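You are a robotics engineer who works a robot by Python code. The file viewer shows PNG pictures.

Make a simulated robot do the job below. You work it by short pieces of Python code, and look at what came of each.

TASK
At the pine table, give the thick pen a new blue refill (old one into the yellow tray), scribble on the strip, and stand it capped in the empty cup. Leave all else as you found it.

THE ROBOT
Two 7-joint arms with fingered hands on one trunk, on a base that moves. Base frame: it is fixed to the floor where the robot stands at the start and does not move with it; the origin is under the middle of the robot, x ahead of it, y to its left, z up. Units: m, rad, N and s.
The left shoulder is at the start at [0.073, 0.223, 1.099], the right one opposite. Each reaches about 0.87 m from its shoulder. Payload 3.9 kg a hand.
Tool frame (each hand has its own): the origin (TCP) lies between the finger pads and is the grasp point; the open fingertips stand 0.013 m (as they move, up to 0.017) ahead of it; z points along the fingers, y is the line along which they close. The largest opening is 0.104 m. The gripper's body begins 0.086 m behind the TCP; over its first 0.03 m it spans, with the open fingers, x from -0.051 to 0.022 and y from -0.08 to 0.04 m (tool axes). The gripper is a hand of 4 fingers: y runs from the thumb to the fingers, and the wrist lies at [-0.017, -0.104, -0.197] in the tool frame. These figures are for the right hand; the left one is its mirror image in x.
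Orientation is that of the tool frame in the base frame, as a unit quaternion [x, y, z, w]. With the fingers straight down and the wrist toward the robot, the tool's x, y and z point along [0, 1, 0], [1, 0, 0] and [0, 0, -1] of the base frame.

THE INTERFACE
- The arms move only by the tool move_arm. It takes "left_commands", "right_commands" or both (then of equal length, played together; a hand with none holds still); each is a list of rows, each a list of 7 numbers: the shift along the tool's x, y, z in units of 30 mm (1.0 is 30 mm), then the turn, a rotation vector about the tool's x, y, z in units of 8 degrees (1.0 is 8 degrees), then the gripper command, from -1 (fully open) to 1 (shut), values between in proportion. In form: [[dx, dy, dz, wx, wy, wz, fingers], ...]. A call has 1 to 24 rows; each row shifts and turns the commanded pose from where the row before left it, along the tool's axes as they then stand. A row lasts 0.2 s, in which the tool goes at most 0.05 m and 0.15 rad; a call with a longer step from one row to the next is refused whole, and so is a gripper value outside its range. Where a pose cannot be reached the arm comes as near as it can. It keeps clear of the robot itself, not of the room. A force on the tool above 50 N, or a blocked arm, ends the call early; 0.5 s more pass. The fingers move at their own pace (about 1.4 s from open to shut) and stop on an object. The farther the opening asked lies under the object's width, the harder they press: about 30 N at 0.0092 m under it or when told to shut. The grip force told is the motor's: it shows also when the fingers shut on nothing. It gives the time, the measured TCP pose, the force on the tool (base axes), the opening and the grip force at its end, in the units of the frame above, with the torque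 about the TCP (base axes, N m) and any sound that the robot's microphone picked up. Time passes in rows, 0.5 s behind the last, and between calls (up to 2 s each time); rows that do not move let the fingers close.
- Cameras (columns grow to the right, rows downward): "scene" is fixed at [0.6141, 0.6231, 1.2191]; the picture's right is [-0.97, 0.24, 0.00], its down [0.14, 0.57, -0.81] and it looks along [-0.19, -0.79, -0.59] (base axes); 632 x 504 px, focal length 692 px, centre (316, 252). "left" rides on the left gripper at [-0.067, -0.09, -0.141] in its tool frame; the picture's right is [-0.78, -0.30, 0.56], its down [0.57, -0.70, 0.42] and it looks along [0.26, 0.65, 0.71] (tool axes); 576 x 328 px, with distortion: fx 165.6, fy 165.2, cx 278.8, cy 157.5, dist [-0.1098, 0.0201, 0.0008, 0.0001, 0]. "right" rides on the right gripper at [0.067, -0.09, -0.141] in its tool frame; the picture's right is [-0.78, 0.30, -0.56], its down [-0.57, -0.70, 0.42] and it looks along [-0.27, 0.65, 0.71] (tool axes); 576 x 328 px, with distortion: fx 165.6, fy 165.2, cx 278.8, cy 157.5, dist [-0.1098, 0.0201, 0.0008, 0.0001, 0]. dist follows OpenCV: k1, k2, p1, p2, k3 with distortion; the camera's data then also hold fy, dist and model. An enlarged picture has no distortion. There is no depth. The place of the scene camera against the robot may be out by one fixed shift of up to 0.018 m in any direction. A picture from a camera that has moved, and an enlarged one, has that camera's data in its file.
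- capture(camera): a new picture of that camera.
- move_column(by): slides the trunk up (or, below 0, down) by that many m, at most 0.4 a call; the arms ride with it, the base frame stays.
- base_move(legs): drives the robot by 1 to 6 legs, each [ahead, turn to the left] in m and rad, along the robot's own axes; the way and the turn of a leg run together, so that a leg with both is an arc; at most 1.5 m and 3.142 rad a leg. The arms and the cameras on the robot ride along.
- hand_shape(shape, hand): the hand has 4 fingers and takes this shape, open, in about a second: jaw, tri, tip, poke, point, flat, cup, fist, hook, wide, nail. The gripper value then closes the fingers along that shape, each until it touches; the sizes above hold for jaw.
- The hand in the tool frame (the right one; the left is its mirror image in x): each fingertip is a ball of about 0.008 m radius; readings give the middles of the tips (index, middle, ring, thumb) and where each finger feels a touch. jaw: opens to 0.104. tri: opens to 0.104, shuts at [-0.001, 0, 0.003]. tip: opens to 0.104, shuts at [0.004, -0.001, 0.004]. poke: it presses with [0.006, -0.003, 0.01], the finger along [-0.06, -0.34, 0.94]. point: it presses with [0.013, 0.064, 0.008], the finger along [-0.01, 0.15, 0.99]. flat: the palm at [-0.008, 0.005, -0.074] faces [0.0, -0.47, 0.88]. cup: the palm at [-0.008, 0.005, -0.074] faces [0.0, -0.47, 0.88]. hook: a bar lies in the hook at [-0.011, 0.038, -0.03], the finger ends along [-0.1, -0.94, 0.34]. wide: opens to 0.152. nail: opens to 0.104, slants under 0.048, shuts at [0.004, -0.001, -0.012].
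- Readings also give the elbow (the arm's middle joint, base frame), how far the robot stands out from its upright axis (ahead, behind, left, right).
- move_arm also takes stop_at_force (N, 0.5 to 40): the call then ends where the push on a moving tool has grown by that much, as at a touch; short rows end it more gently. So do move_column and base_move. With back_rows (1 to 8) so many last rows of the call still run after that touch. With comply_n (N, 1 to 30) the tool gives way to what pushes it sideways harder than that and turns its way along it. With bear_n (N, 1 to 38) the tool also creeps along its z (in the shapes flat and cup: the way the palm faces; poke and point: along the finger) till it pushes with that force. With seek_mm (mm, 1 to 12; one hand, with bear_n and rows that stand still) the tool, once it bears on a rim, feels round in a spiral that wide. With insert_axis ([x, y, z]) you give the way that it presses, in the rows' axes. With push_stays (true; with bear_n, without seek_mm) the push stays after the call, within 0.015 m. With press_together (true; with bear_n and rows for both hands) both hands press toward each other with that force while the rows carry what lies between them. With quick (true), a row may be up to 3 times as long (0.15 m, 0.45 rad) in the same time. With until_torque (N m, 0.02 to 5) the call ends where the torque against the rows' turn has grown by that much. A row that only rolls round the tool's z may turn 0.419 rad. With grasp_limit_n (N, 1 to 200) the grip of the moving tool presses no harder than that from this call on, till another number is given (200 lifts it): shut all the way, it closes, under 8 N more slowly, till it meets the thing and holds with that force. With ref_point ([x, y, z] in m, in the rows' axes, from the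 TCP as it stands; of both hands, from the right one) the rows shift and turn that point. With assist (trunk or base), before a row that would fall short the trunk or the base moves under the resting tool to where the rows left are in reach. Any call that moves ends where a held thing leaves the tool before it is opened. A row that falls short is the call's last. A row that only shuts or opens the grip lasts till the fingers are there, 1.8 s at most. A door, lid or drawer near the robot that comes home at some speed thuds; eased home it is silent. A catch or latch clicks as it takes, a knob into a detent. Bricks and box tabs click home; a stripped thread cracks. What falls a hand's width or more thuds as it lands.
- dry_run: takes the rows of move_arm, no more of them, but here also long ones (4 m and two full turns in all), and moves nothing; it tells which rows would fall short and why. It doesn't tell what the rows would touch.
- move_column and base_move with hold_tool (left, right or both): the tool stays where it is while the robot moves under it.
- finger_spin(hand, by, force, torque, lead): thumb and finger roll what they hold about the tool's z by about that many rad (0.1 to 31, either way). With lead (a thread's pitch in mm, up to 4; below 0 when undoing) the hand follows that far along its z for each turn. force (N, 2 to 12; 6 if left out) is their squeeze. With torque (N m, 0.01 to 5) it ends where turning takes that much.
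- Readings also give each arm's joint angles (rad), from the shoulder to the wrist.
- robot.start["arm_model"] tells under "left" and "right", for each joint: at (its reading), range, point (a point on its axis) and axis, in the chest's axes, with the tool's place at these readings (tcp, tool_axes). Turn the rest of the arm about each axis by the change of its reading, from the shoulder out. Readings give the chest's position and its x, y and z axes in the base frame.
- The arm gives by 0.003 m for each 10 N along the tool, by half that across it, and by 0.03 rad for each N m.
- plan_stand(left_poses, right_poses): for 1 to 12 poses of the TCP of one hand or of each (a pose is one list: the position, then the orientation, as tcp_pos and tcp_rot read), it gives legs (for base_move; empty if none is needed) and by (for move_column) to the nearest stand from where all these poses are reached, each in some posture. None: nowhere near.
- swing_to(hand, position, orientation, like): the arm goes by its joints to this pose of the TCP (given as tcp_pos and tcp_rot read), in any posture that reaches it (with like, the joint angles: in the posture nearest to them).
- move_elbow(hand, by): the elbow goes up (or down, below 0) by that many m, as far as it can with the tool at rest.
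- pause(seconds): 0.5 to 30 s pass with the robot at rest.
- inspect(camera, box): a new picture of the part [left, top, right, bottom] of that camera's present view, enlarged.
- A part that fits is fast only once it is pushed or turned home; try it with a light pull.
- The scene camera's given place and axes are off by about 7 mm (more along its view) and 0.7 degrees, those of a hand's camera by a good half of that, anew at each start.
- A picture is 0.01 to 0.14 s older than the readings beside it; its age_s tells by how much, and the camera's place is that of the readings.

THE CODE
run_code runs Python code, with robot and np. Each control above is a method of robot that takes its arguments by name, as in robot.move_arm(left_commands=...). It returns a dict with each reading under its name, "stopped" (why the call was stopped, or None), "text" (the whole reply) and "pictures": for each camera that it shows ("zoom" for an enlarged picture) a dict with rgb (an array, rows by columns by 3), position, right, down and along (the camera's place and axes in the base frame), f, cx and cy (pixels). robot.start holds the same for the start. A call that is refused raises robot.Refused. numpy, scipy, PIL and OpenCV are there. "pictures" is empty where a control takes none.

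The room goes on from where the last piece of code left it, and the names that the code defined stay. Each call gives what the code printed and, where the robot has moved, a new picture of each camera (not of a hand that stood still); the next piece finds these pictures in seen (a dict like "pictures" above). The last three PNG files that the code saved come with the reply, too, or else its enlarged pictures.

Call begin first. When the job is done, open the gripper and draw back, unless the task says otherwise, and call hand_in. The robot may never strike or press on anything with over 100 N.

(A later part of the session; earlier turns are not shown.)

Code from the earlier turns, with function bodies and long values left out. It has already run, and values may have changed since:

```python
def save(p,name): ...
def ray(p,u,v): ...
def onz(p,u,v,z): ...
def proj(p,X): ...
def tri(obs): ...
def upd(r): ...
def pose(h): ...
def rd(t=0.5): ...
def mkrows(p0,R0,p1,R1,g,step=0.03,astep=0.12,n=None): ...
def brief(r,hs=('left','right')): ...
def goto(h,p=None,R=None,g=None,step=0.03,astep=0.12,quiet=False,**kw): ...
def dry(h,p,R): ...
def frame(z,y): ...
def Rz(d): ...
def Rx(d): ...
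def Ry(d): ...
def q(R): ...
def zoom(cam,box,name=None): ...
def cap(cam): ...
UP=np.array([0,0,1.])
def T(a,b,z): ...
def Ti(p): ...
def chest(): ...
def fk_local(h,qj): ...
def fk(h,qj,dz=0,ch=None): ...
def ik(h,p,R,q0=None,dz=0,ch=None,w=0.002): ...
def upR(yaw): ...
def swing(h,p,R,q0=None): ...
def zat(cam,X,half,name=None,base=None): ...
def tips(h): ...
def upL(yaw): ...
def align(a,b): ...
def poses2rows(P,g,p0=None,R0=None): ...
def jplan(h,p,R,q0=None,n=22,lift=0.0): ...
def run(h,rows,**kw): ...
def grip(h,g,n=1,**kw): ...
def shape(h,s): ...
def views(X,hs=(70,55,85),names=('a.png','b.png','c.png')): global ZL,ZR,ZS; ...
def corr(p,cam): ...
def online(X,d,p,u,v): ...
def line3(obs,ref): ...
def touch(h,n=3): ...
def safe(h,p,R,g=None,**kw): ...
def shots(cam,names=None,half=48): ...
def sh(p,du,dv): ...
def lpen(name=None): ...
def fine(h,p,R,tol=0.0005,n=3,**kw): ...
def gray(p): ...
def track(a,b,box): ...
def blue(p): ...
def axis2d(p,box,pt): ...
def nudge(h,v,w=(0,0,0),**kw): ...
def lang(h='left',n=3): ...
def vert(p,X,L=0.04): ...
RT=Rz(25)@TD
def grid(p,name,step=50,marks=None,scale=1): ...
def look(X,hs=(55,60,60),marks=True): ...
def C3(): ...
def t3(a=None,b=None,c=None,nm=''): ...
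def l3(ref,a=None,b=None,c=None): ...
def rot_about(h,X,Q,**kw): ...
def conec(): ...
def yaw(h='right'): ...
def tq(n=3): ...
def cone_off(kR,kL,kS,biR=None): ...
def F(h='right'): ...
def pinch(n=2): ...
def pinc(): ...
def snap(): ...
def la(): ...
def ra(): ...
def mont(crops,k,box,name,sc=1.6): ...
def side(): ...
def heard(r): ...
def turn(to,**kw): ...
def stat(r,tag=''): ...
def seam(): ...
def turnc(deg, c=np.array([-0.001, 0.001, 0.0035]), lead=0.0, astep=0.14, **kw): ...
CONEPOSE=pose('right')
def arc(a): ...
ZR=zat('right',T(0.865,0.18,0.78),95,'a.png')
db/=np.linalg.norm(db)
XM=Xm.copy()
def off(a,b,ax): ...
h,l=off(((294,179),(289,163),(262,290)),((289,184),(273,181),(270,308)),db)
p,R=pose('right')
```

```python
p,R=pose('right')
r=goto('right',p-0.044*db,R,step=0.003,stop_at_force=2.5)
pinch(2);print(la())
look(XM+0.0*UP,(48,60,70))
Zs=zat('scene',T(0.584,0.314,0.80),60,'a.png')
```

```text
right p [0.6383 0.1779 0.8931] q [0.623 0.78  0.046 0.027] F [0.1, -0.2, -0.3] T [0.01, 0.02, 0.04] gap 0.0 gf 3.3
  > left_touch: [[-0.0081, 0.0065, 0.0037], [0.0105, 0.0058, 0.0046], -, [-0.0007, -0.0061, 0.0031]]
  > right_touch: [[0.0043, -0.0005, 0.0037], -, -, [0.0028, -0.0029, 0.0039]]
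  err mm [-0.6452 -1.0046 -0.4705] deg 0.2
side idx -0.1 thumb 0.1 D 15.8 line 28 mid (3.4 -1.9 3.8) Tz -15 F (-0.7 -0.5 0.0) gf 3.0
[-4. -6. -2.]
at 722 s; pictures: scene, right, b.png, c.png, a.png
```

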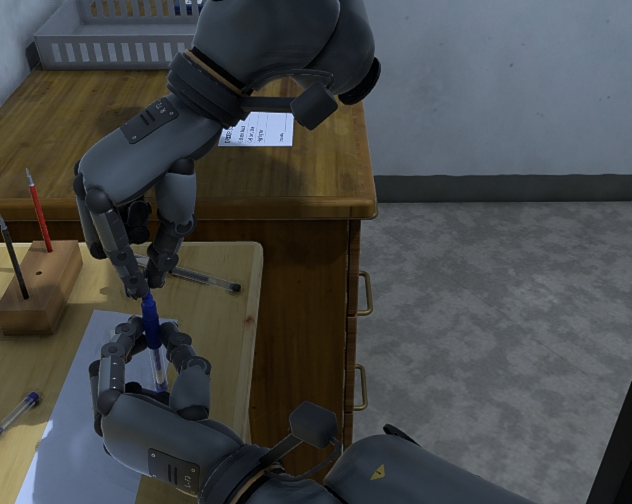

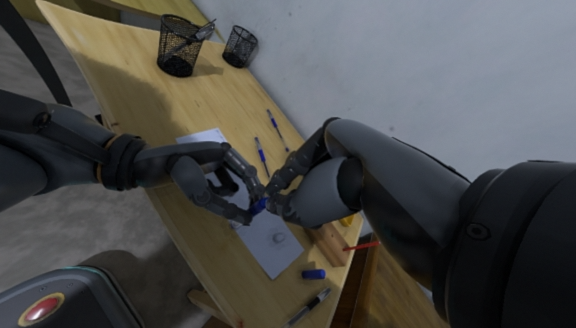

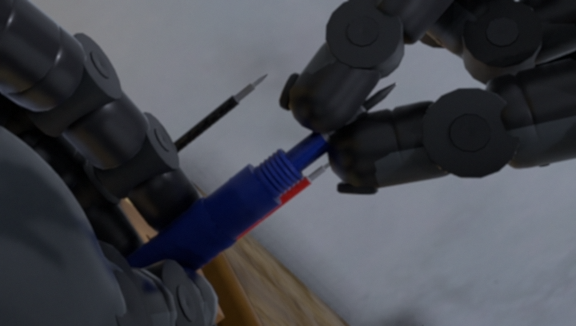

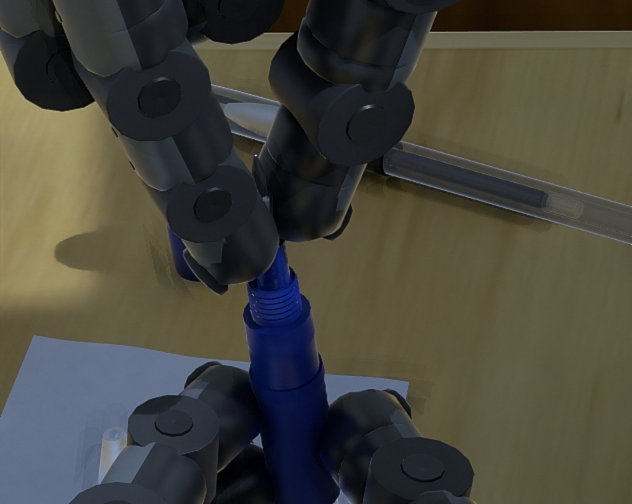

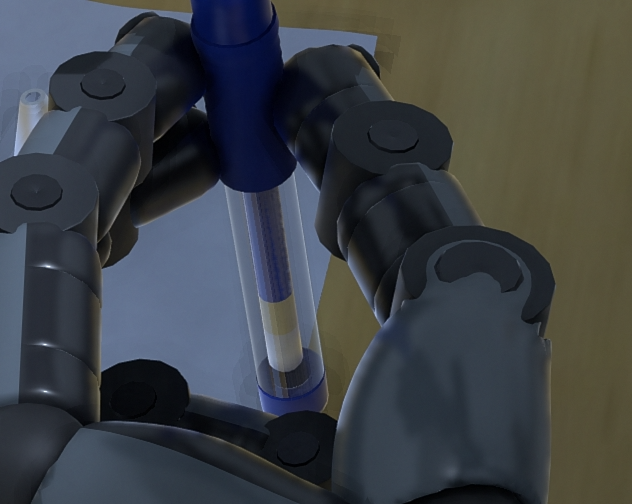

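```python
nudge('right',-0.002*db)
grip('right',0.6,4)
p,R=pose('right')
r=goto('right',p+0.045*db,R,step=0.01)
look(XM+0.008*UP,(48,60,60))
Zs=zat('scene',T(0.584,0.314,0.80),60,'a.png')
```

```text
right p [0.6375 0.1809 0.9376] q [0.624 0.779 0.046 0.027] F [0.1, -1.0, 0.2] T [-0.01, -0.01, -0.02] gap 0.0232 gf 0.1
  > left_touch: [[-0.0081, 0.0066, 0.0041], [0.0109, 0.0059, 0.0047], -, [-0.0005, -0.0059, 0.003]]
  err mm [0.4758 0.357  0.8721] deg 0.11
at 726 s; pictures: scene, right, b.png, c.png, a.png
```

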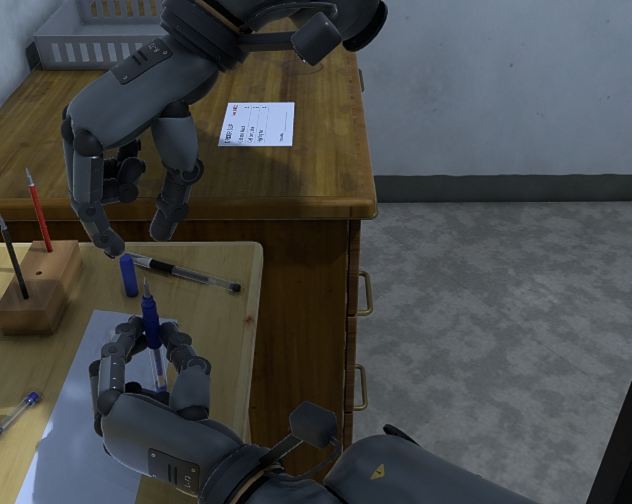

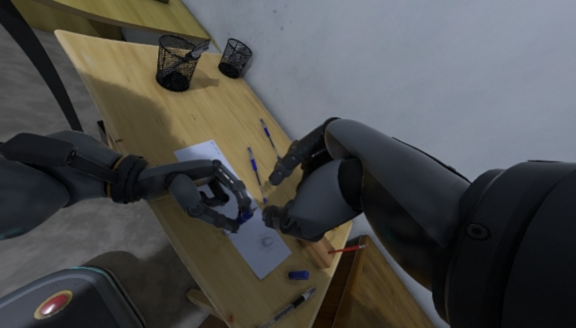

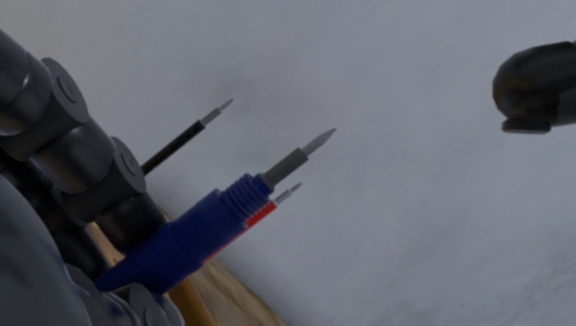

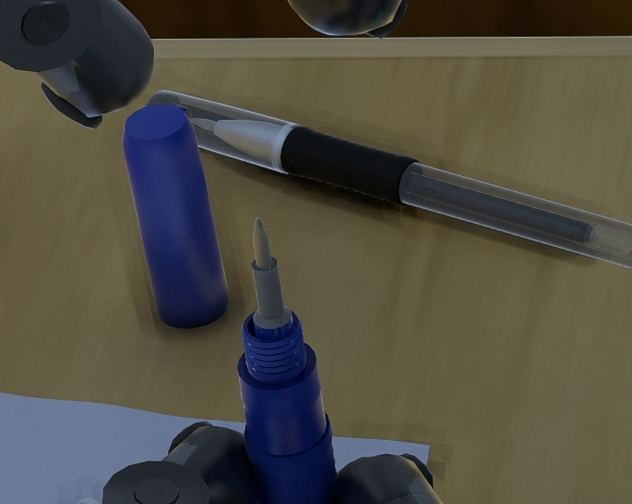

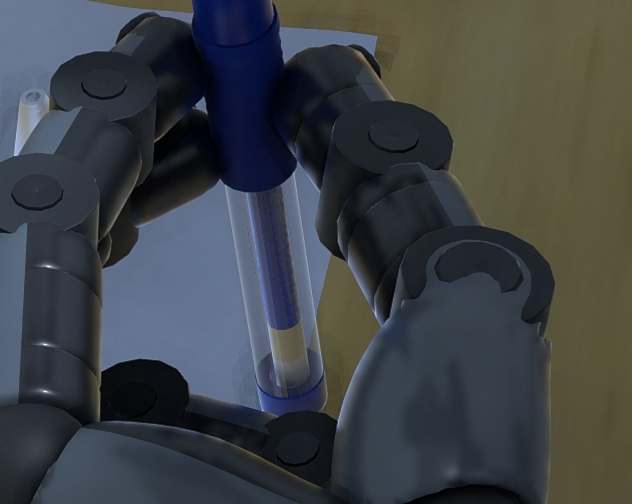

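```python
print(CONEPOSE, Ti(CONEPOSE[0]))
pC,RC=CONEPOSE
safe('right',T(0.645,0.22,0.95),RC,quiet=True)
shape('right','tri')
grip('right',0.45,3)
safe('right',pC+0.045*UP,RC,step=0.02)
r=rd();print(r['right_fingertips'],r['right_finger_gap'])
look(pC+0.015*UP,(48,60,60))
```

```text
(array([0.6804, 0.0912, 0.7589]), array([[-0.2137,  0.9769,  0.0013],
       [ 0.9769,  0.2137,  0.0016],
       [ 0.0013,  0.0016, -1.    ]])) [0.6454 0.2341 0.7589]
right p [0.6802 0.0926 0.8027] q [ 0.63   0.776 -0.002  0.   ] F [-0.5, -0.5, -0.1] T [0.01, -0.03, 0.03] gap 0.0299 gf 0.0
  > left_touch: [[-0.008, 0.0072, 0.0036], [0.0116, 0.005, 0.004], -, [0.0007, -0.0057, 0.0028]]
  err mm [-0.2  1.4 -1.2] deg 0.59
[[0.0094, 0.0218, 0.0042], [-0.0103, 0.022, 0.0029], [-0.03, -0.0069, -0.0539], [-0.0002, -0.0225, 0.0029]] 0.0299
at 733 s; pictures: scene, right, a.png, b.png, c.png
```

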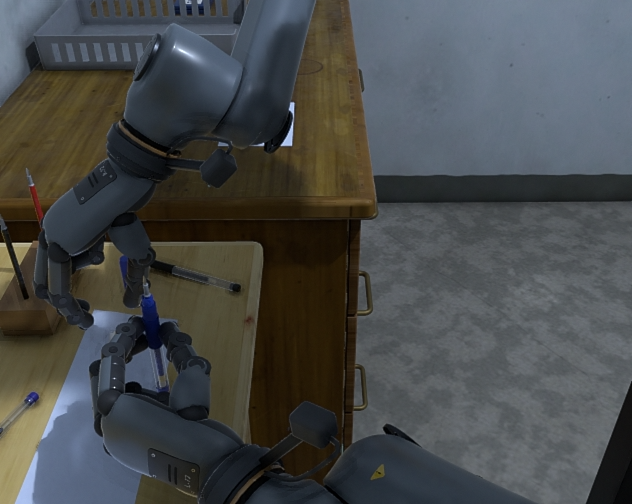

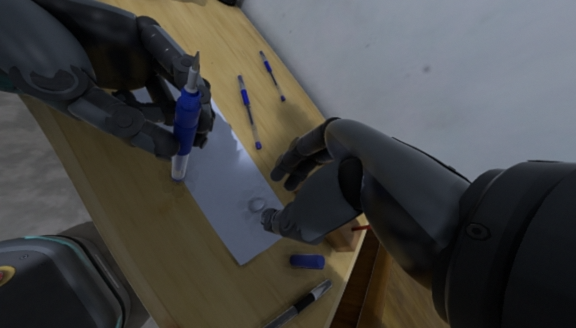

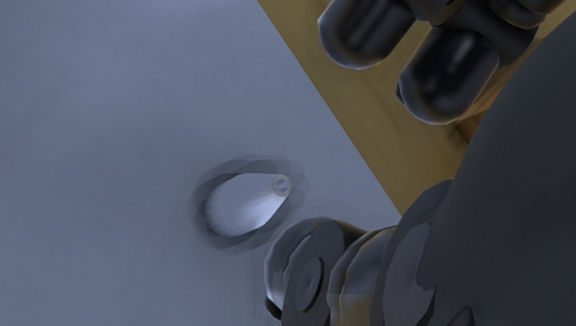

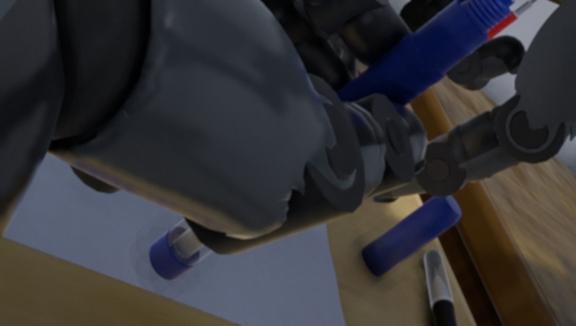

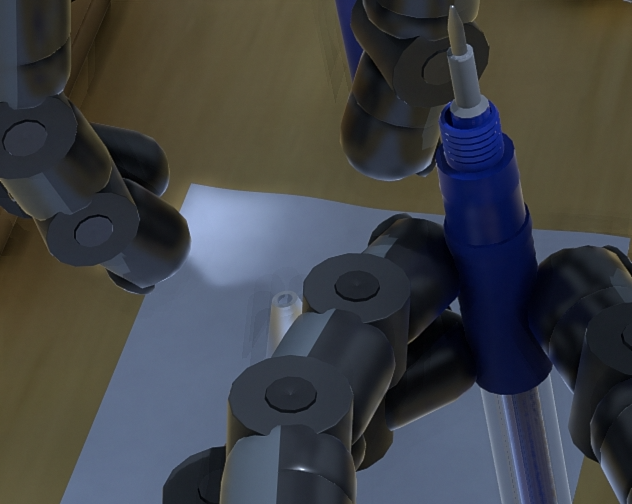

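```python
Xc=t3((281,185),None,(285,299),'cone top')
t3((357,30),None,(146,243),'index');t3((438,87),None,(131,167),'middle');t3((308,262),None,(386,134),'thumb')
print(Ti(onz(corr(ZR,'right'),232,209,0.746)))
```

```text
cone top [0.6455 0.2336 0.7685] res [0.2 0.2] in right [-1.8 -0.4 34.2]
index [0.6612 0.2516 0.799 ] res [0.6 0.6] in right [ 8.1 21.3  3.6]
middle [0.6685 0.2322 0.8003] res [0.8 0.8] in right [-12.6  20.    2.3]
thumb [0.6229 0.2255 0.8   ] res [1. 1.] in right [ -0.1 -24.4   2.6]
[0.6447 0.2336 0.746 ]
at 733 s; pictures: none, as the robot has not moved
```

```python
p,R=pose('right')
grip('right',0.6,2)
goto('right',np.array([p[0],p[1],0.766]),RC,step=0.008)
look(T(0.645,0.234,0.757),(48,0,53))
r=rd();print(r['right_fingertips'])
```

```text
right p [0.6807 0.0915 0.7668] q [ 0.626  0.78   0.    -0.001] F [0.0, -0.8, -0.7] T [0.0, -0.05, -0.02] gap 0.0207 gf 0.0
  > left_touch: [[-0.0086, 0.0075, 0.0037], [0.0114, 0.0048, 0.0045], -, [-0.0006, -0.0063, 0.003]]
  err mm [ 0.2 -1.2  0.8] deg 0.23
[[0.0078, 0.0183, 0.0034], [-0.0111, 0.0182, 0.0041], [-0.03, -0.0069, -0.0539], [0.0001, -0.019, 0.0031]]
at 737 s; pictures: scene, right, a.png, c.png
```

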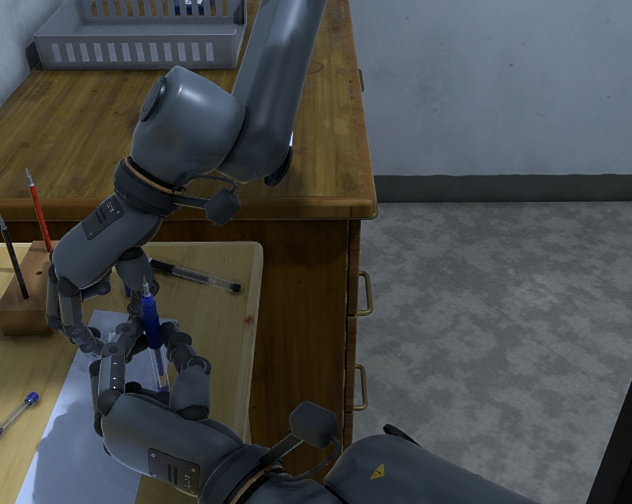

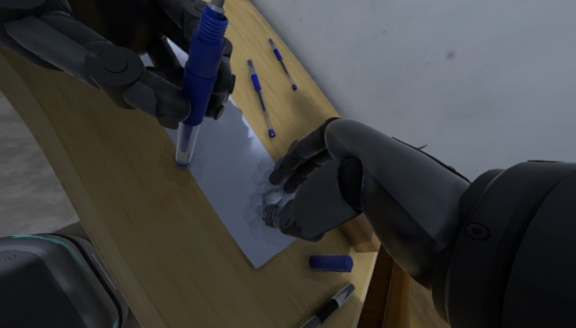

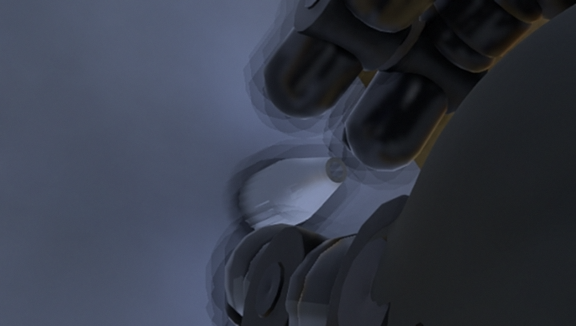

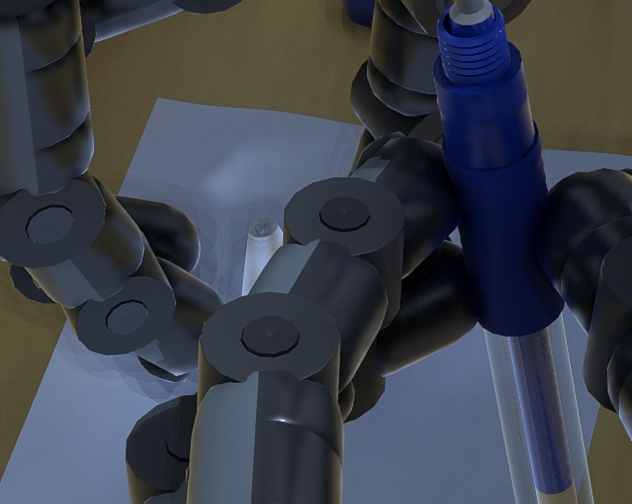

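```python
Xc=t3((337,170),None,(265,228),'cone top')
t3((302,82),None,(182,331),'index');t3((384,130),None,(162,238),'middle')
p,R=pose('right')
r=goto('right',np.array([p[0],p[1],0.7555]),RC,step=0.0015,stop_at_force=1.5)
print(stat() if False else '',r['stopped'])
r=rd();print(F(),Ti(pose('right')[0]))
```

```text
cone top [0.6465 0.232  0.7677] res [0.8 0.8] in right [-2.6 -0.1 -0.8]
index [0.6576 0.2483 0.7605] res [0.8 0.8] in right [ 7.5 16.8  6.4]
middle [0.664  0.2308 0.765 ] res [0.9 0.9] in right [-11.   15.3   1.9]
right p [0.6805 0.092  0.759 ] q [ 0.626  0.78   0.    -0.001] F [-0.1, -0.4, 0.1] T [-0.03, -0.05, -0.02] gap 0.0212 gf 0.1
STOPPED stopped in row 8 (right hand): the force on the tool changed by as much as was asked; the commanded pose now lies on the row's line, as far along as the tool got
  > left_touch: [[-0.0076, 0.0066, 0.0038], [0.0117, 0.0064, 0.005], -, [0.0, -0.0061, 0.0026]]
  err mm [-0.1  0.5  3.5] deg 0.23
 stopped in row 8 (right hand): the force on the tool changed by as much as was asked; the commanded pose now lies on the row's line, as far along as the tool got
[-0.35 -0.65  0.1 ] [0.6455 0.2349 0.759 ]
at 740 s; pictures: scene, right
```

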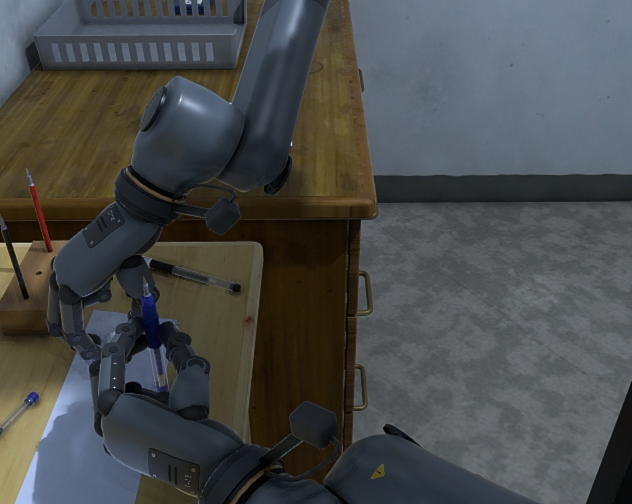

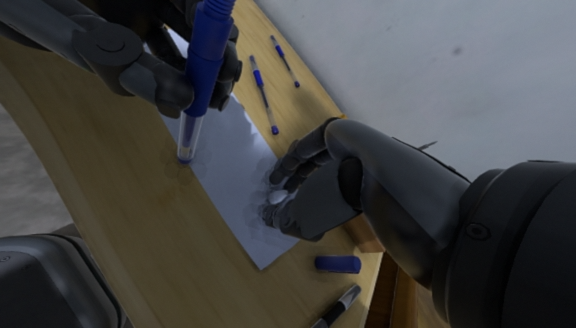

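```python
r=grip('right',1.0,1,grasp_limit_n=4);r=grip('right',1.0,4)
touch('right',3);print(Ti(pose('right')[0]))
look(T(0.645,0.234,0.757),(48,0,53))
```

```text
index tip [6.7 6.6 4.8] touch-tip [-3.8 -3.5  0.1] ang 1.0
  middle tip [-11.4   7.4   4.1] touch-tip [ 4.4 -4.5  1.2] ang 14.0
  thumb tip [  0.4 -12.4   3. ] touch-tip [-1.4  7.5  1.6] ang 12.0
  gap 0.0 gf 4.2 F [0.4, 0.15, 1.86]
[0.6455 0.235  0.7595]
at 744 s; pictures: scene, right, a.png, c.png
```

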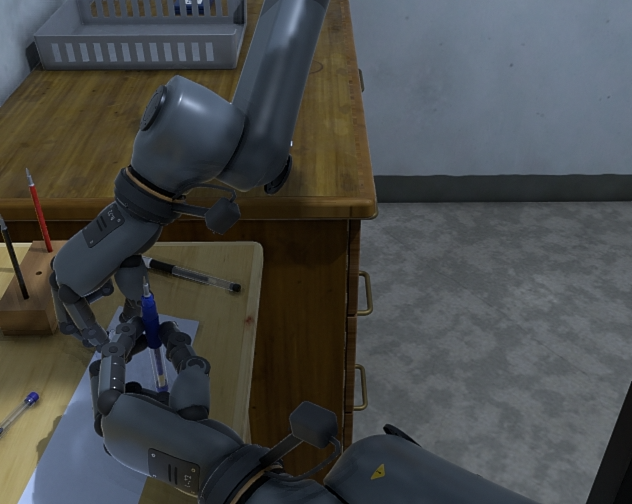

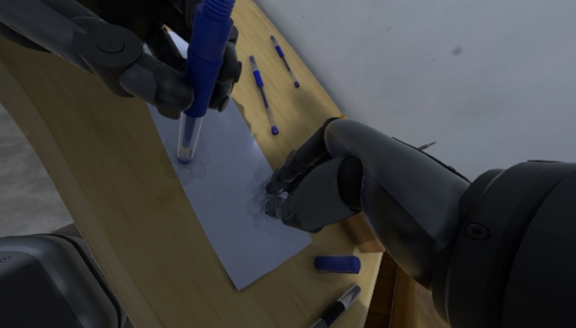

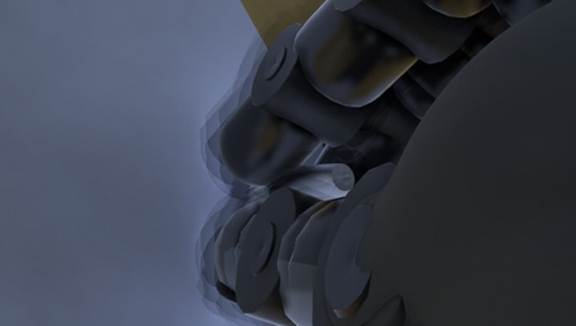

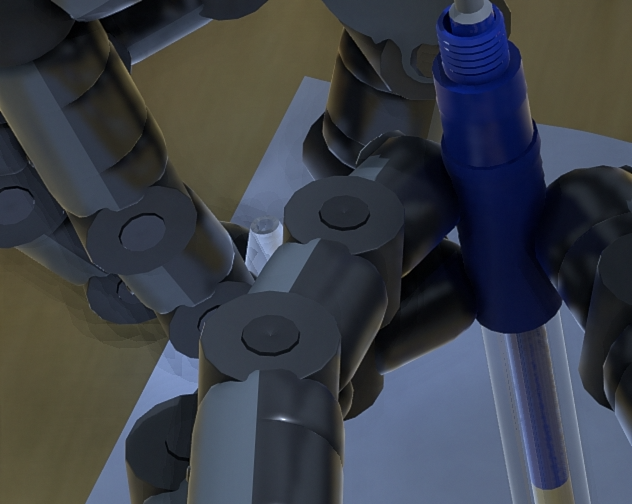

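```python
p,R=pose('right')
goto('right',p+0.012*UP,R,step=0.003,quiet=True)
touch('right',2)
safe('right',T(0.645,0.225,0.93),R,step=0.015,quiet=True)
safe('right',T(0.583,0.313,0.93),R,step=0.015)
touch('right',2)
look(T(0.582,0.314,0.905),(48,60,60))
```

```text
index tip [6.7 6.1 5.3] touch-tip [-3.6 -4.   0.7] ang 9.0
  middle tip [-11.4   7.4   4.1] touch-tip [ 4.  -4.3  1.3] ang 16.0
  thumb tip [  0.4 -12.4   3. ] touch-tip [-1.2  7.8  1.4] ang 10.0
  gap 0.0 gf 4.1 F [-0.17, -0.37, -0.18]
right p [0.6374 0.1829 0.9287] q [ 0.626  0.78   0.001 -0.001] F [0.1, 0.5, 0.3] T [-0.02, 0.04, 0.01] gap 0.0 gf 4.4
  > left_touch: [[-0.0072, 0.0076, 0.0036], [0.0113, 0.0054, 0.0042], -, [0.0004, -0.0055, 0.0029]]
  > right_touch: [[0.0028, 0.003, 0.0059], [-0.0071, 0.0027, 0.0062], -, [-0.0004, -0.0054, 0.0049]]
  err mm [ 1.1039  1.2815 -1.3   ] deg 0.11
  index tip [6.7 6.1 5.3] touch-tip [-3.7 -3.1  0.6] ang 11.0
  middle tip [-11.4   7.4   4.1] touch-tip [ 4.6 -4.6  2. ] ang 24.0
  thumb tip [  0.4 -12.4   3. ] touch-tip [-0.6  7.3  1.6] ang 13.0
  gap 0.0 gf 3.6 F [-0.26, -0.06, -0.51]
at 751 s; pictures: scene, right, a.png, b.png, c.png
```

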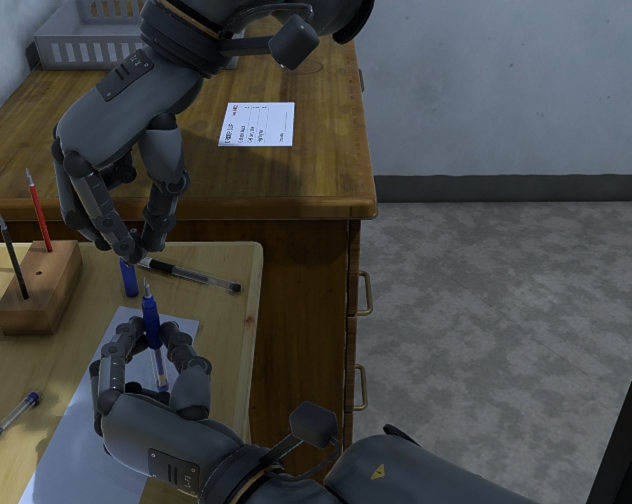

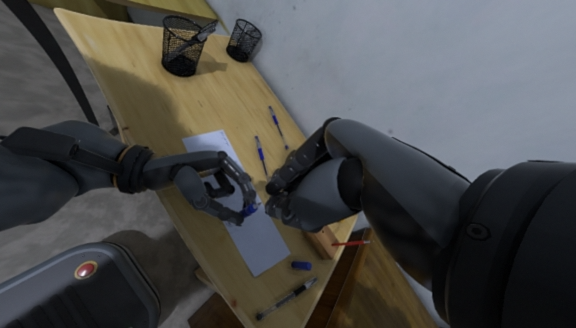

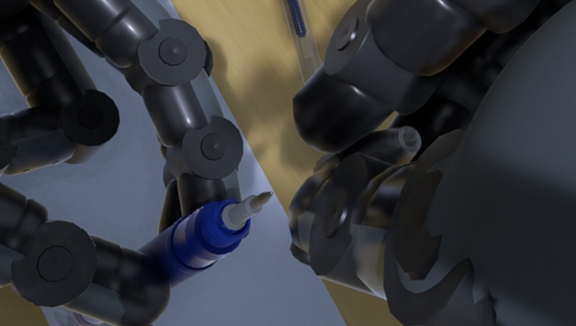

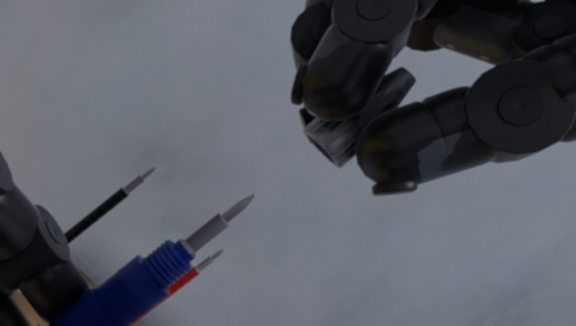

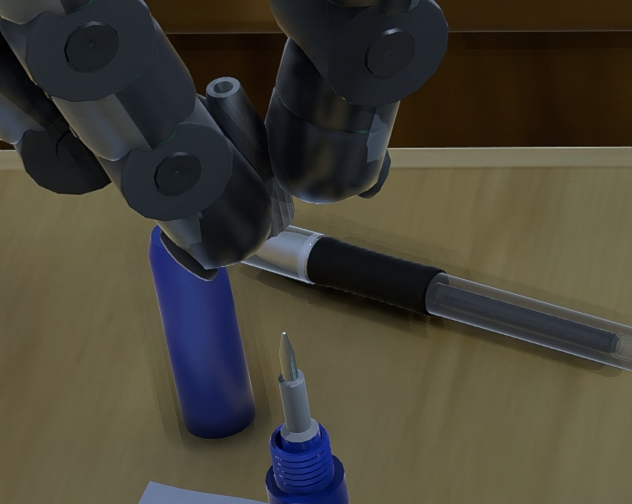

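```python
Xct=t3((409,138),(404,77),(223,87),'cone top')
Xct2=t3(None,(404,77),(223,87),'cone top LS')
Xcm2=t3(None,(323,147),(252,219),'cone mouth LS')
Xrt=t3((271,193),(254,195),(284,332),'refill tip')
Xrt2=t3(None,(254,195),(284,332),'refill tip LS')
Xbm=t3((231,218),(184,250),(300,437),'barrel mouth')
Xbm2=t3(None,(184,250),(300,437),'barrel mouth LS')
print(Ti(Xct2-Xcm2)*1000,Ti(Xrt2-Xbm2)*1000, Ti(Xcm2-Xrt2)*1000)
```

```text
cone top [0.5861 0.3113 0.9382] res [1.4 2.2 1.4] in right [-3.3  0.5 -9.5]
cone top LS [0.5852 0.3138 0.9385] res [1.3 1.3] in right [-0.6  0.8 -9.8]
cone mouth LS [0.5841 0.3135 0.9158] res [0.8 0.8] in right [-0.5 -0.3 12.9]
refill tip [0.5824 0.3143 0.8967] res [1.8 2.4 0.8] in right [ 0.9 -1.6 32. ]
refill tip LS [0.5818 0.317  0.8976] res [1.1 1.1] in right [ 3.6 -0.9 31.1]
barrel mouth [0.5828 0.3133 0.8765] res [2.2 2.5 0.7] in right [-0.2 -1.6 52.2]
barrel mouth LS [0.582  0.3168 0.878 ] res [0.8 0.8] in right [ 3.3 -0.8 50.7]
[ 1.033   0.2662 22.6462] [-0.2044  0.1988 19.6317] [ 2.3169 -3.4785 18.1923]
at 751 s; pictures: none, as the robot has not moved
```

```python
db_=T(-0.032,0.035,1)-T(0,0,0);db_/=np.linalg.norm(db_)
rot_about('left',Xrt,align(db_,UP),astep=0.02)
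print(pose('left'),la())
p,R=pose('right')
d=Xrt2-Xcm2
goto('right',p+d+0.004*UP,RT,step=0.005)
look(T(0.582,0.314,0.895),(48,55,55))
```

```text
(array([0.6377, 0.1854, 0.8372]), array([[ 0.0774,  0.9941, -0.0763],
       [-0.0149, -0.0754, -0.997 ],
       [-0.9969,  0.0783,  0.009 ]])) [ 4. -2.  6.]
right p [0.6348 0.186  0.9153] q [ 0.626  0.78   0.001 -0.001] F [0.2, 0.0, -0.1] T [0.03, 0.0, 0.03] gap 0.0 gf 3.8
  > left_touch: [[-0.0082, 0.0073, 0.0041], [0.0113, 0.0052, 0.0038], -, [-0.0005, -0.0063, 0.0027]]
  > right_touch: [[0.003, 0.0027, 0.0058], [-0.0065, 0.0027, 0.0061], -, [-0.0006, -0.0053, 0.0044]]
  err mm [-1.3773 -0.2922  0.6923] deg 0.26
at 753 s; pictures: scene, right, a.png, b.png, c.png
```

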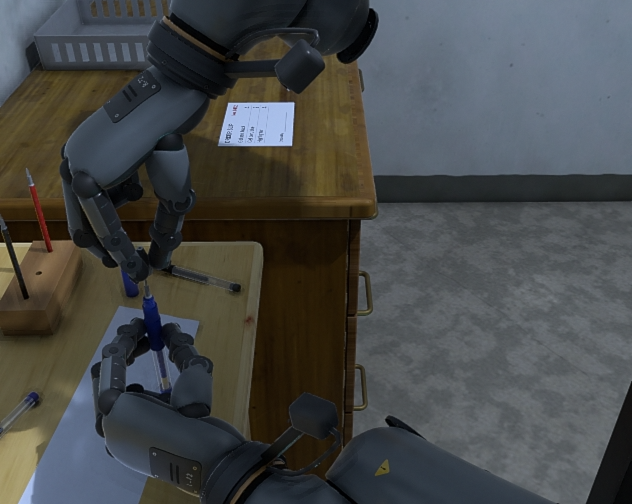

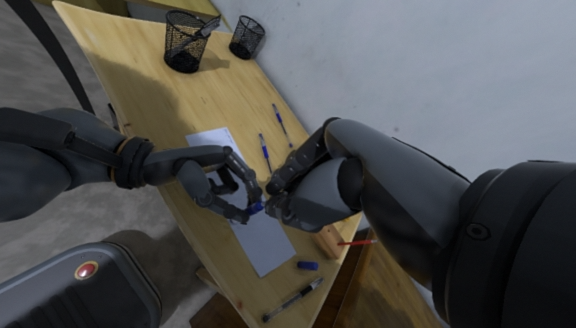

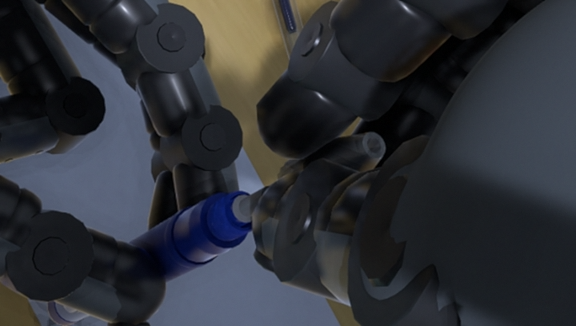

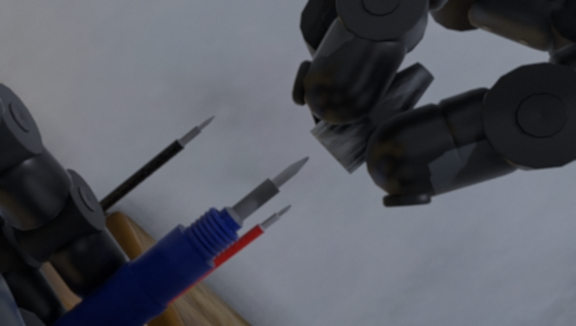

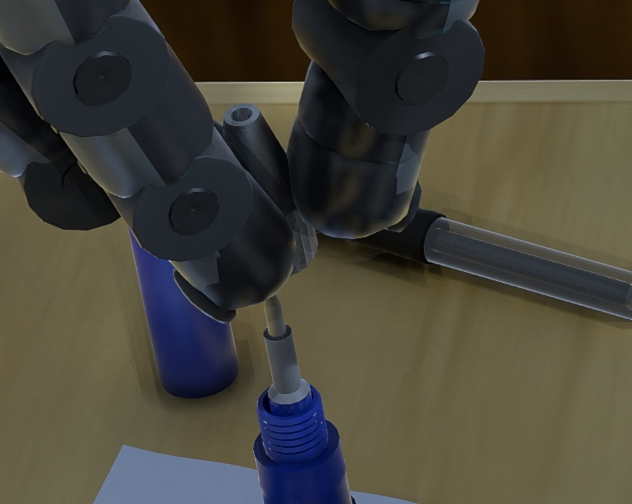

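```python
h,l=off((None,(331,151),(272,255)),(None,(229,218),(290,402)),UP)
h2,l2=off(((373,144),(423,73),(241,115)),((240,209),(229,218),(290,402)),UP)
p,R=pose('right')
nudge('right',-l)
p,R=pose('right')
r=goto('right',p-0.011*UP,R,step=0.002,stop_at_force=2.5)
touch('right',2)
look(T(0.582,0.314,0.885),(48,55,55))
```

```text
A [0.5796 0.3182 0.904 ] res [0.1 0.1] in right [ 1.5 -0.4 11.3]
B [0.5801 0.3202 0.8806] res [0. 0.] in right [ 3.1  0.9 34.7]
height 23.4 lateral [-0.5 -2.   0. ]
A [0.5812 0.3155 0.9255] res [1.9 2.1 0.6] in right [ -1.5  -0.  -10.2]
B [0.5809 0.3158 0.8785] res [3.1 2.8 1.2] in right [-1.3 -0.2 36.8]
height 47.0 lateral [ 0.3 -0.3  0. ]
right p [0.637  0.1871 0.9032] q [ 0.626  0.78   0.001 -0.001] F [0.2, -0.4, 0.0] T [-0.02, 0.03, -0.01] gap 0.0 gf 4.5
  > left_touch: [[-0.0074, 0.0073, 0.004], [0.0108, 0.005, 0.004], -, [0.0007, -0.0066, 0.0024]]
  > right_touch: [[0.0019, 0.003, 0.0057], [-0.0064, 0.003, 0.0066], -, [-0.0013, -0.0047, 0.005]]
  err mm [ 2.  -0.3 -0.6] deg 0.0
  index tip [6.7 6.1 5.3] touch-tip [-3.4 -2.8  0.9] ang 18.0
  middle tip [-11.4   7.4   4.1] touch-tip [ 4.2 -4.2  1.6] ang 20.0
  thumb tip [  0.4 -12.4   3. ] touch-tip [-1.8  6.9  1.9] ang 16.0
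  gap 0.0 gf 3.9 F [0.33, 0.17, -0.18]
at 757 s; pictures: scene, right, a.png, b.png, c.png
```

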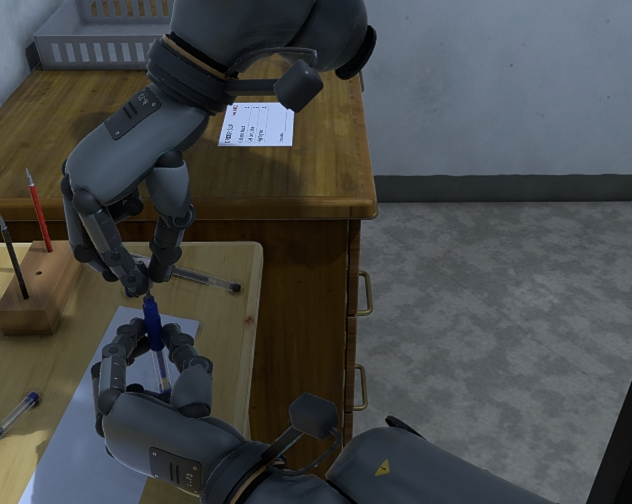

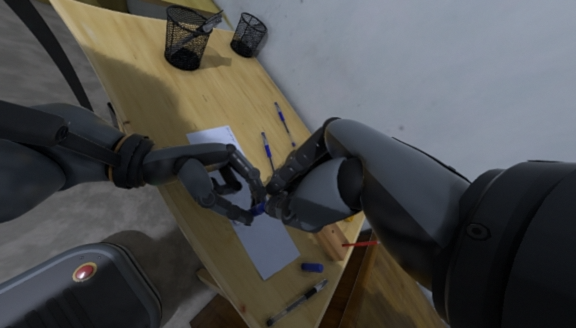

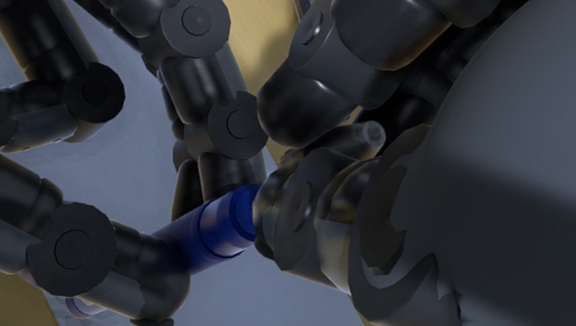

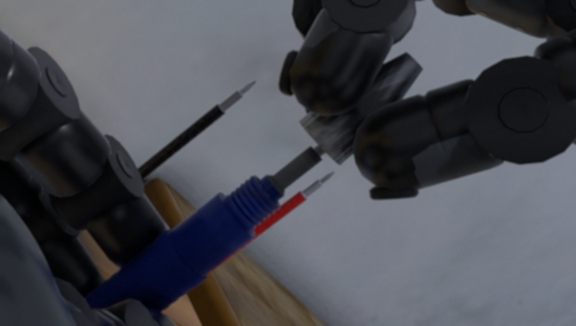

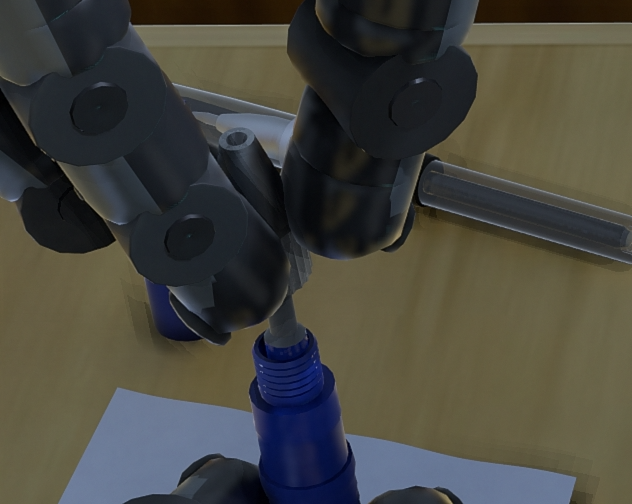

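```python
h,l=off((None,(319,143),(267,275)),(None,(268,194),(285,346)),UP)
h2,l2=off(((370,133),(413,63),(236,139)),((245,208),(268,194),(285,346)),UP)
```

```text
A [0.5807 0.3206 0.8929] res [0.1 0.1] in right [ 2.6 -0.8 10.4]
B [0.5805 0.3182 0.8789] res [0.2 0.2] in right [ 0.5 -2.  24.4]
height 14.0 lateral [0.2 2.4 0. ]
A [0.5828 0.3172 0.9146] res [2.1 2.3 1.4] in right [ -1.3  -0.3 -11.3]
B [0.5796 0.3155 0.877 ] res [4.4 3.  1.8] in right [-1.6 -3.9 26.3]
height 37.6 lateral [3.3 1.7 0. ]
at 757 s; pictures: none, as the robot has not moved
```

```python
A=t3(None,(413,63),(236,139));B=t3(None,(319,143),(267,275));dc=(A-B)/np.linalg.norm(A-B);print(Ti(dc))
dc=T(0.07,0.0,1)-T(0,0,0);dc/=np.linalg.norm(dc)
p,R=pose('right');Q=align(dc,UP)
Xc=p+R@np.array([-0.0012,0,0.0125])
pn=Xc+Q@(p-Xc)-(T(0.0005,0.0019,0)-T(0,0,0))
goto('right',pn,Q@R,step=0.002,astep=0.02,quiet=True)
p,R=pose('right')
r=goto('right',p-0.009*UP,R,step=0.002,stop_at_force=2.5)
look(T(0.582,0.314,0.885),(48,48,53))
```

```text
[0.5816 0.3211 0.9156] res [0.4 0.4] in right [  2.7   0.2 -12.3]
 [0.5807 0.3206 0.8929] res [0.1 0.1] in right [ 2.6 -0.8 10.4]
[0.0393 0.0209 0.999 ]
right p [0.6357 0.1869 0.8962] q [0.624 0.781 0.016 0.031] F [0.3, -0.1, -1.0] T [0.0, -0.02, 0.01] gap 0.0 gf 3.7
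  > left_touch: [[-0.0078, 0.0077, 0.0039], [0.0113, 0.0055, 0.004], -, [-0.0006, -0.0056, 0.0034]]
  > right_touch: [[0.0032, 0.0026, 0.0063], [-0.0065, 0.0031, 0.0056], -, [-0.0004, -0.0052, 0.0052]]
  err mm [ 0.5  1.8 -0.5] deg 0.23
at 759 s; pictures: scene, right, a.png, b.png, c.png
```

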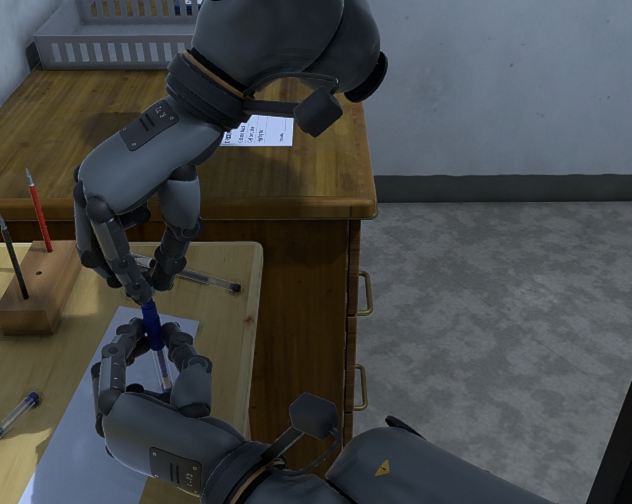

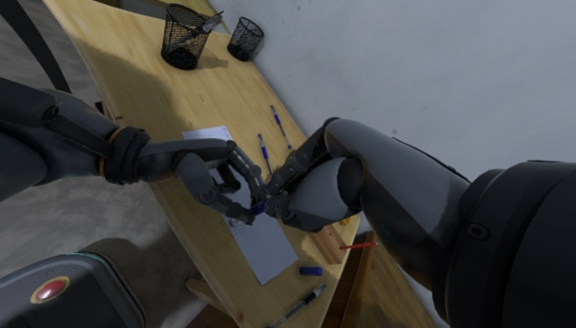

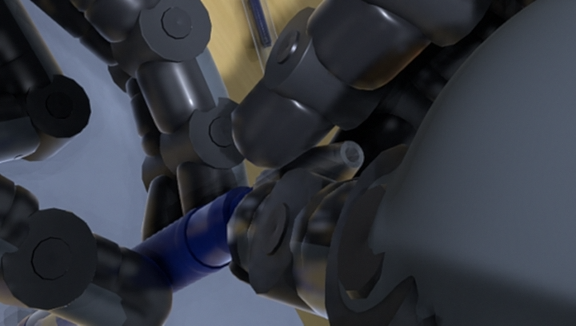

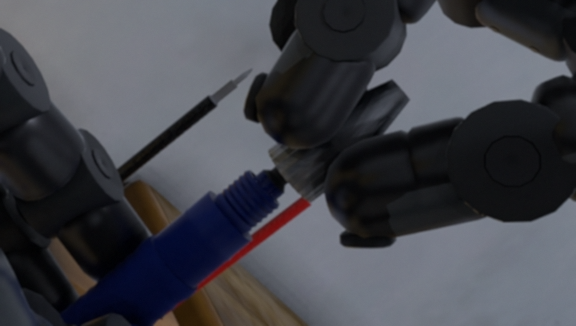

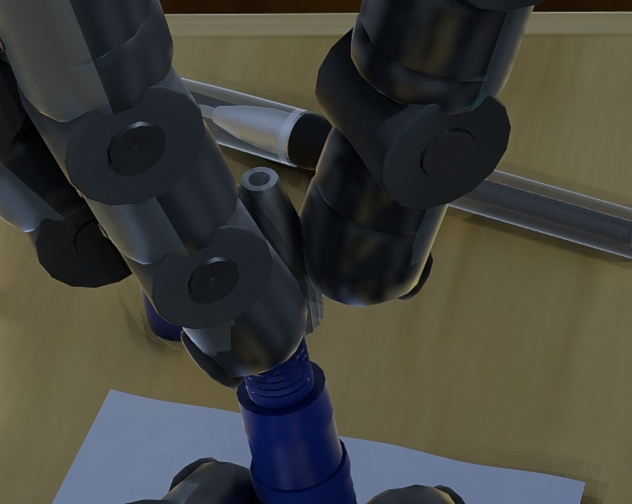

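```python
h,l=off((None,(289,174),(279,316)),(None,(264,188),(274,350)),UP)
nudge('right',-l*0.8)
p,R=pose('right')
r=goto('right',p-0.006*UP,R,step=0.001,stop_at_force=1.5)
touch('right',2);print(la())
look(T(0.582,0.314,0.885),(48,48,53))
```

```text
A [0.5804 0.3195 0.8847] res [0.2 0.2] in right [ 2.1 -0.9 11.4]
B [0.5814 0.3199 0.8797] res [0.2 0.2] in right [ 2.1 -0.2 16.4]
height 5.0 lateral [-1.  -0.4  0. ]
right p [0.638  0.1865 0.8896] q [0.624 0.781 0.016 0.031] F [-0.3, 1.7, 1.0] T [0.0, 0.02, -0.04] gap 0.0 gf 3.8
  > left_touch: [[-0.0078, 0.007, 0.0042], [0.0113, 0.005, 0.0038], -, [0.0004, -0.0057, 0.0025]]
  > right_touch: [[0.0022, 0.0034, 0.0063], [-0.0067, 0.0033, 0.0047], -, [-0.0007, -0.0053, 0.0051]]
  err mm [ 2.3 -0.4 -0.6] deg 0.0
  index tip [6.7 6.1 5.3] touch-tip [-3.4 -3.4  0.3] ang 5.0
  middle tip [-11.4   7.4   4.1] touch-tip [ 4.8 -4.9  0.8] ang 9.0
  thumb tip [  0.4 -12.4   3. ] touch-tip [-1.8  7.2  2. ] ang 16.0
  gap 0.0 gf 4.1 F [-0.34, -0.14, 0.52]
[ 6. -4.  2.]
at 762 s; pictures: scene, right, a.png, b.png, c.png
```

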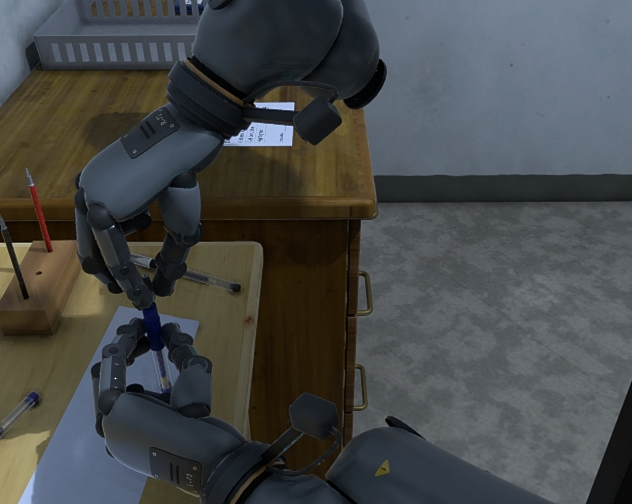

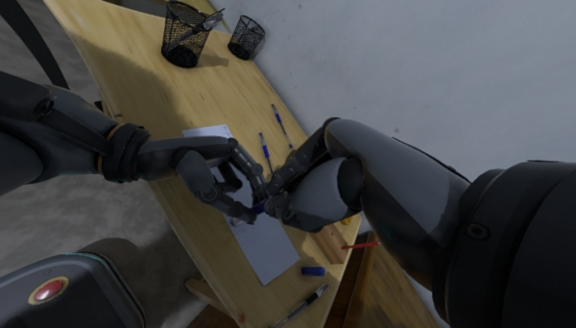

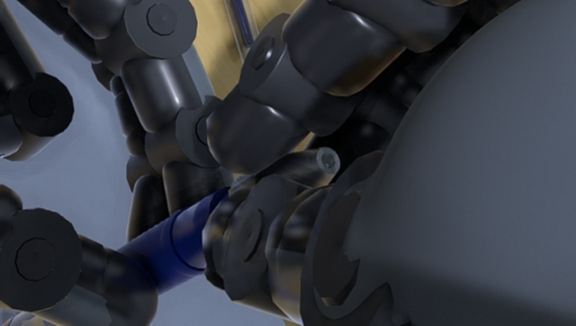

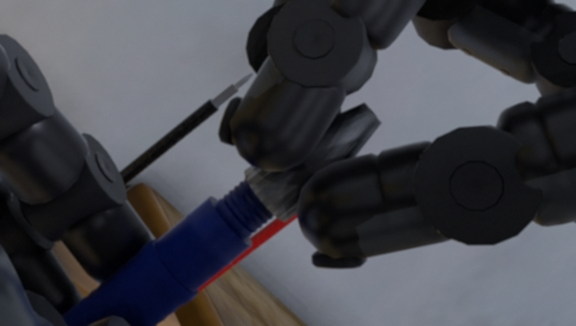

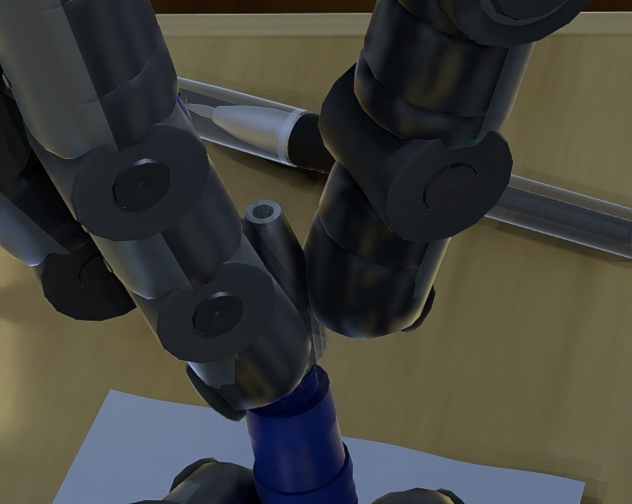

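```python
p,R=pose('right')
r=goto('right',p-0.0035*UP,R,step=0.0007,stop_at_force=1.5)
touch('right',2);print(la())
look(T(0.582,0.314,0.885),(48,48,53))
```

```text
right p [0.6362 0.1871 0.8884] q [0.624 0.781 0.016 0.031] F [0.1, 0.3, 1.0] T [-0.01, 0.0, -0.01] gap 0.0 gf 3.2
STOPPED stopped in row 4 (right hand): the force on the tool changed by as much as was asked; the commanded pose now lies on the row's line, as far along as the tool got
  > left_touch: [[-0.0085, 0.0071, 0.0043], [0.0112, 0.0054, 0.0042], -, [-0.0002, -0.0061, 0.0029]]
  > right_touch: [[0.003, 0.0033, 0.0062], [-0.007, 0.0032, 0.0058], -, [-0.001, -0.0051, 0.0058]]
  err mm [-1.7  0.5  2.3] deg 0.0
  index tip [6.7 6.1 5.3] touch-tip [-3.4 -2.8  1. ] ang 19.0
  middle tip [-11.4   7.4   4.1] touch-tip [ 4.  -4.8  1.8] ang 21.0
  thumb tip [ -0.7 -13.1   2.8] touch-tip [-0.9  7.7  2.2] ang 16.0
  gap 0.0 gf 3.8 F [0.12, 0.03, 0.82]
[ 7. -3. -3.]
at 764 s; pictures: scene, a.png, b.png, c.png
```

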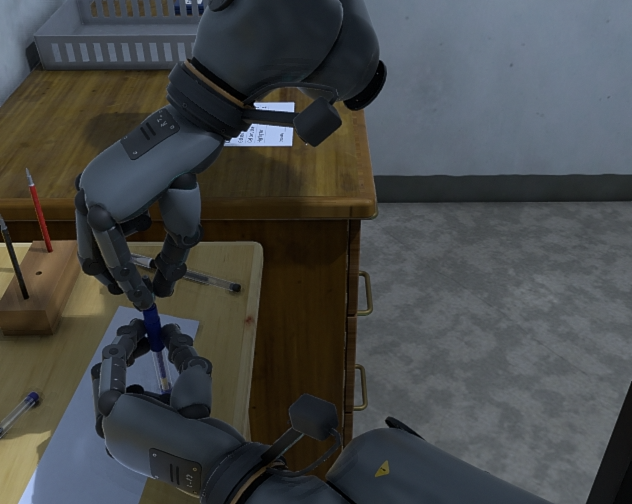

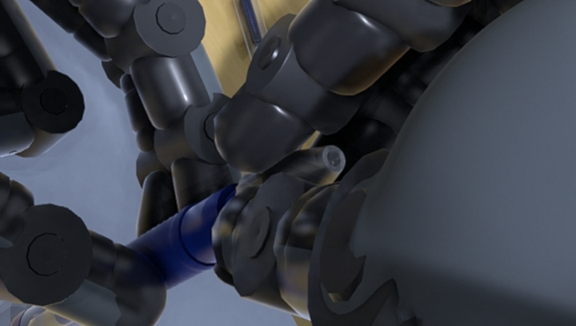

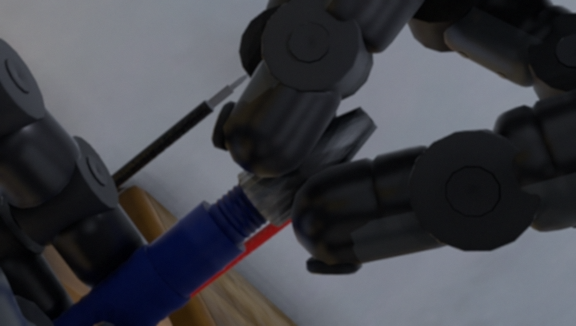

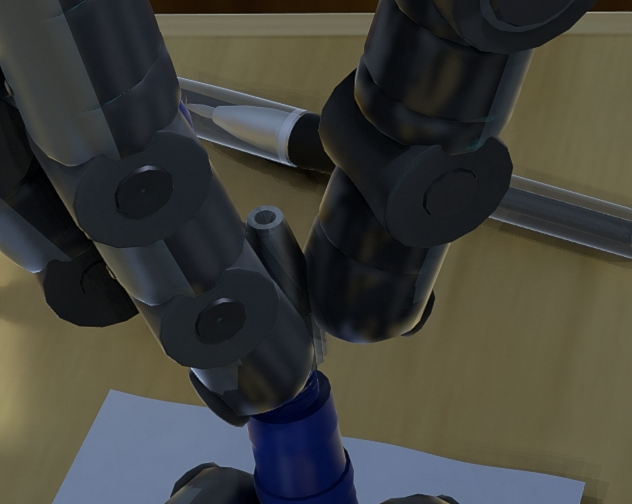

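```python
grip('right',0.6,4)
p,R=pose('right')
goto('right',p+0.025*UP,RT,step=0.006,quiet=True)
look(T(0.582,0.314,0.885),(48,48,53))
```

```text
at 768 s; pictures: scene, right, a.png, b.png, c.png
```

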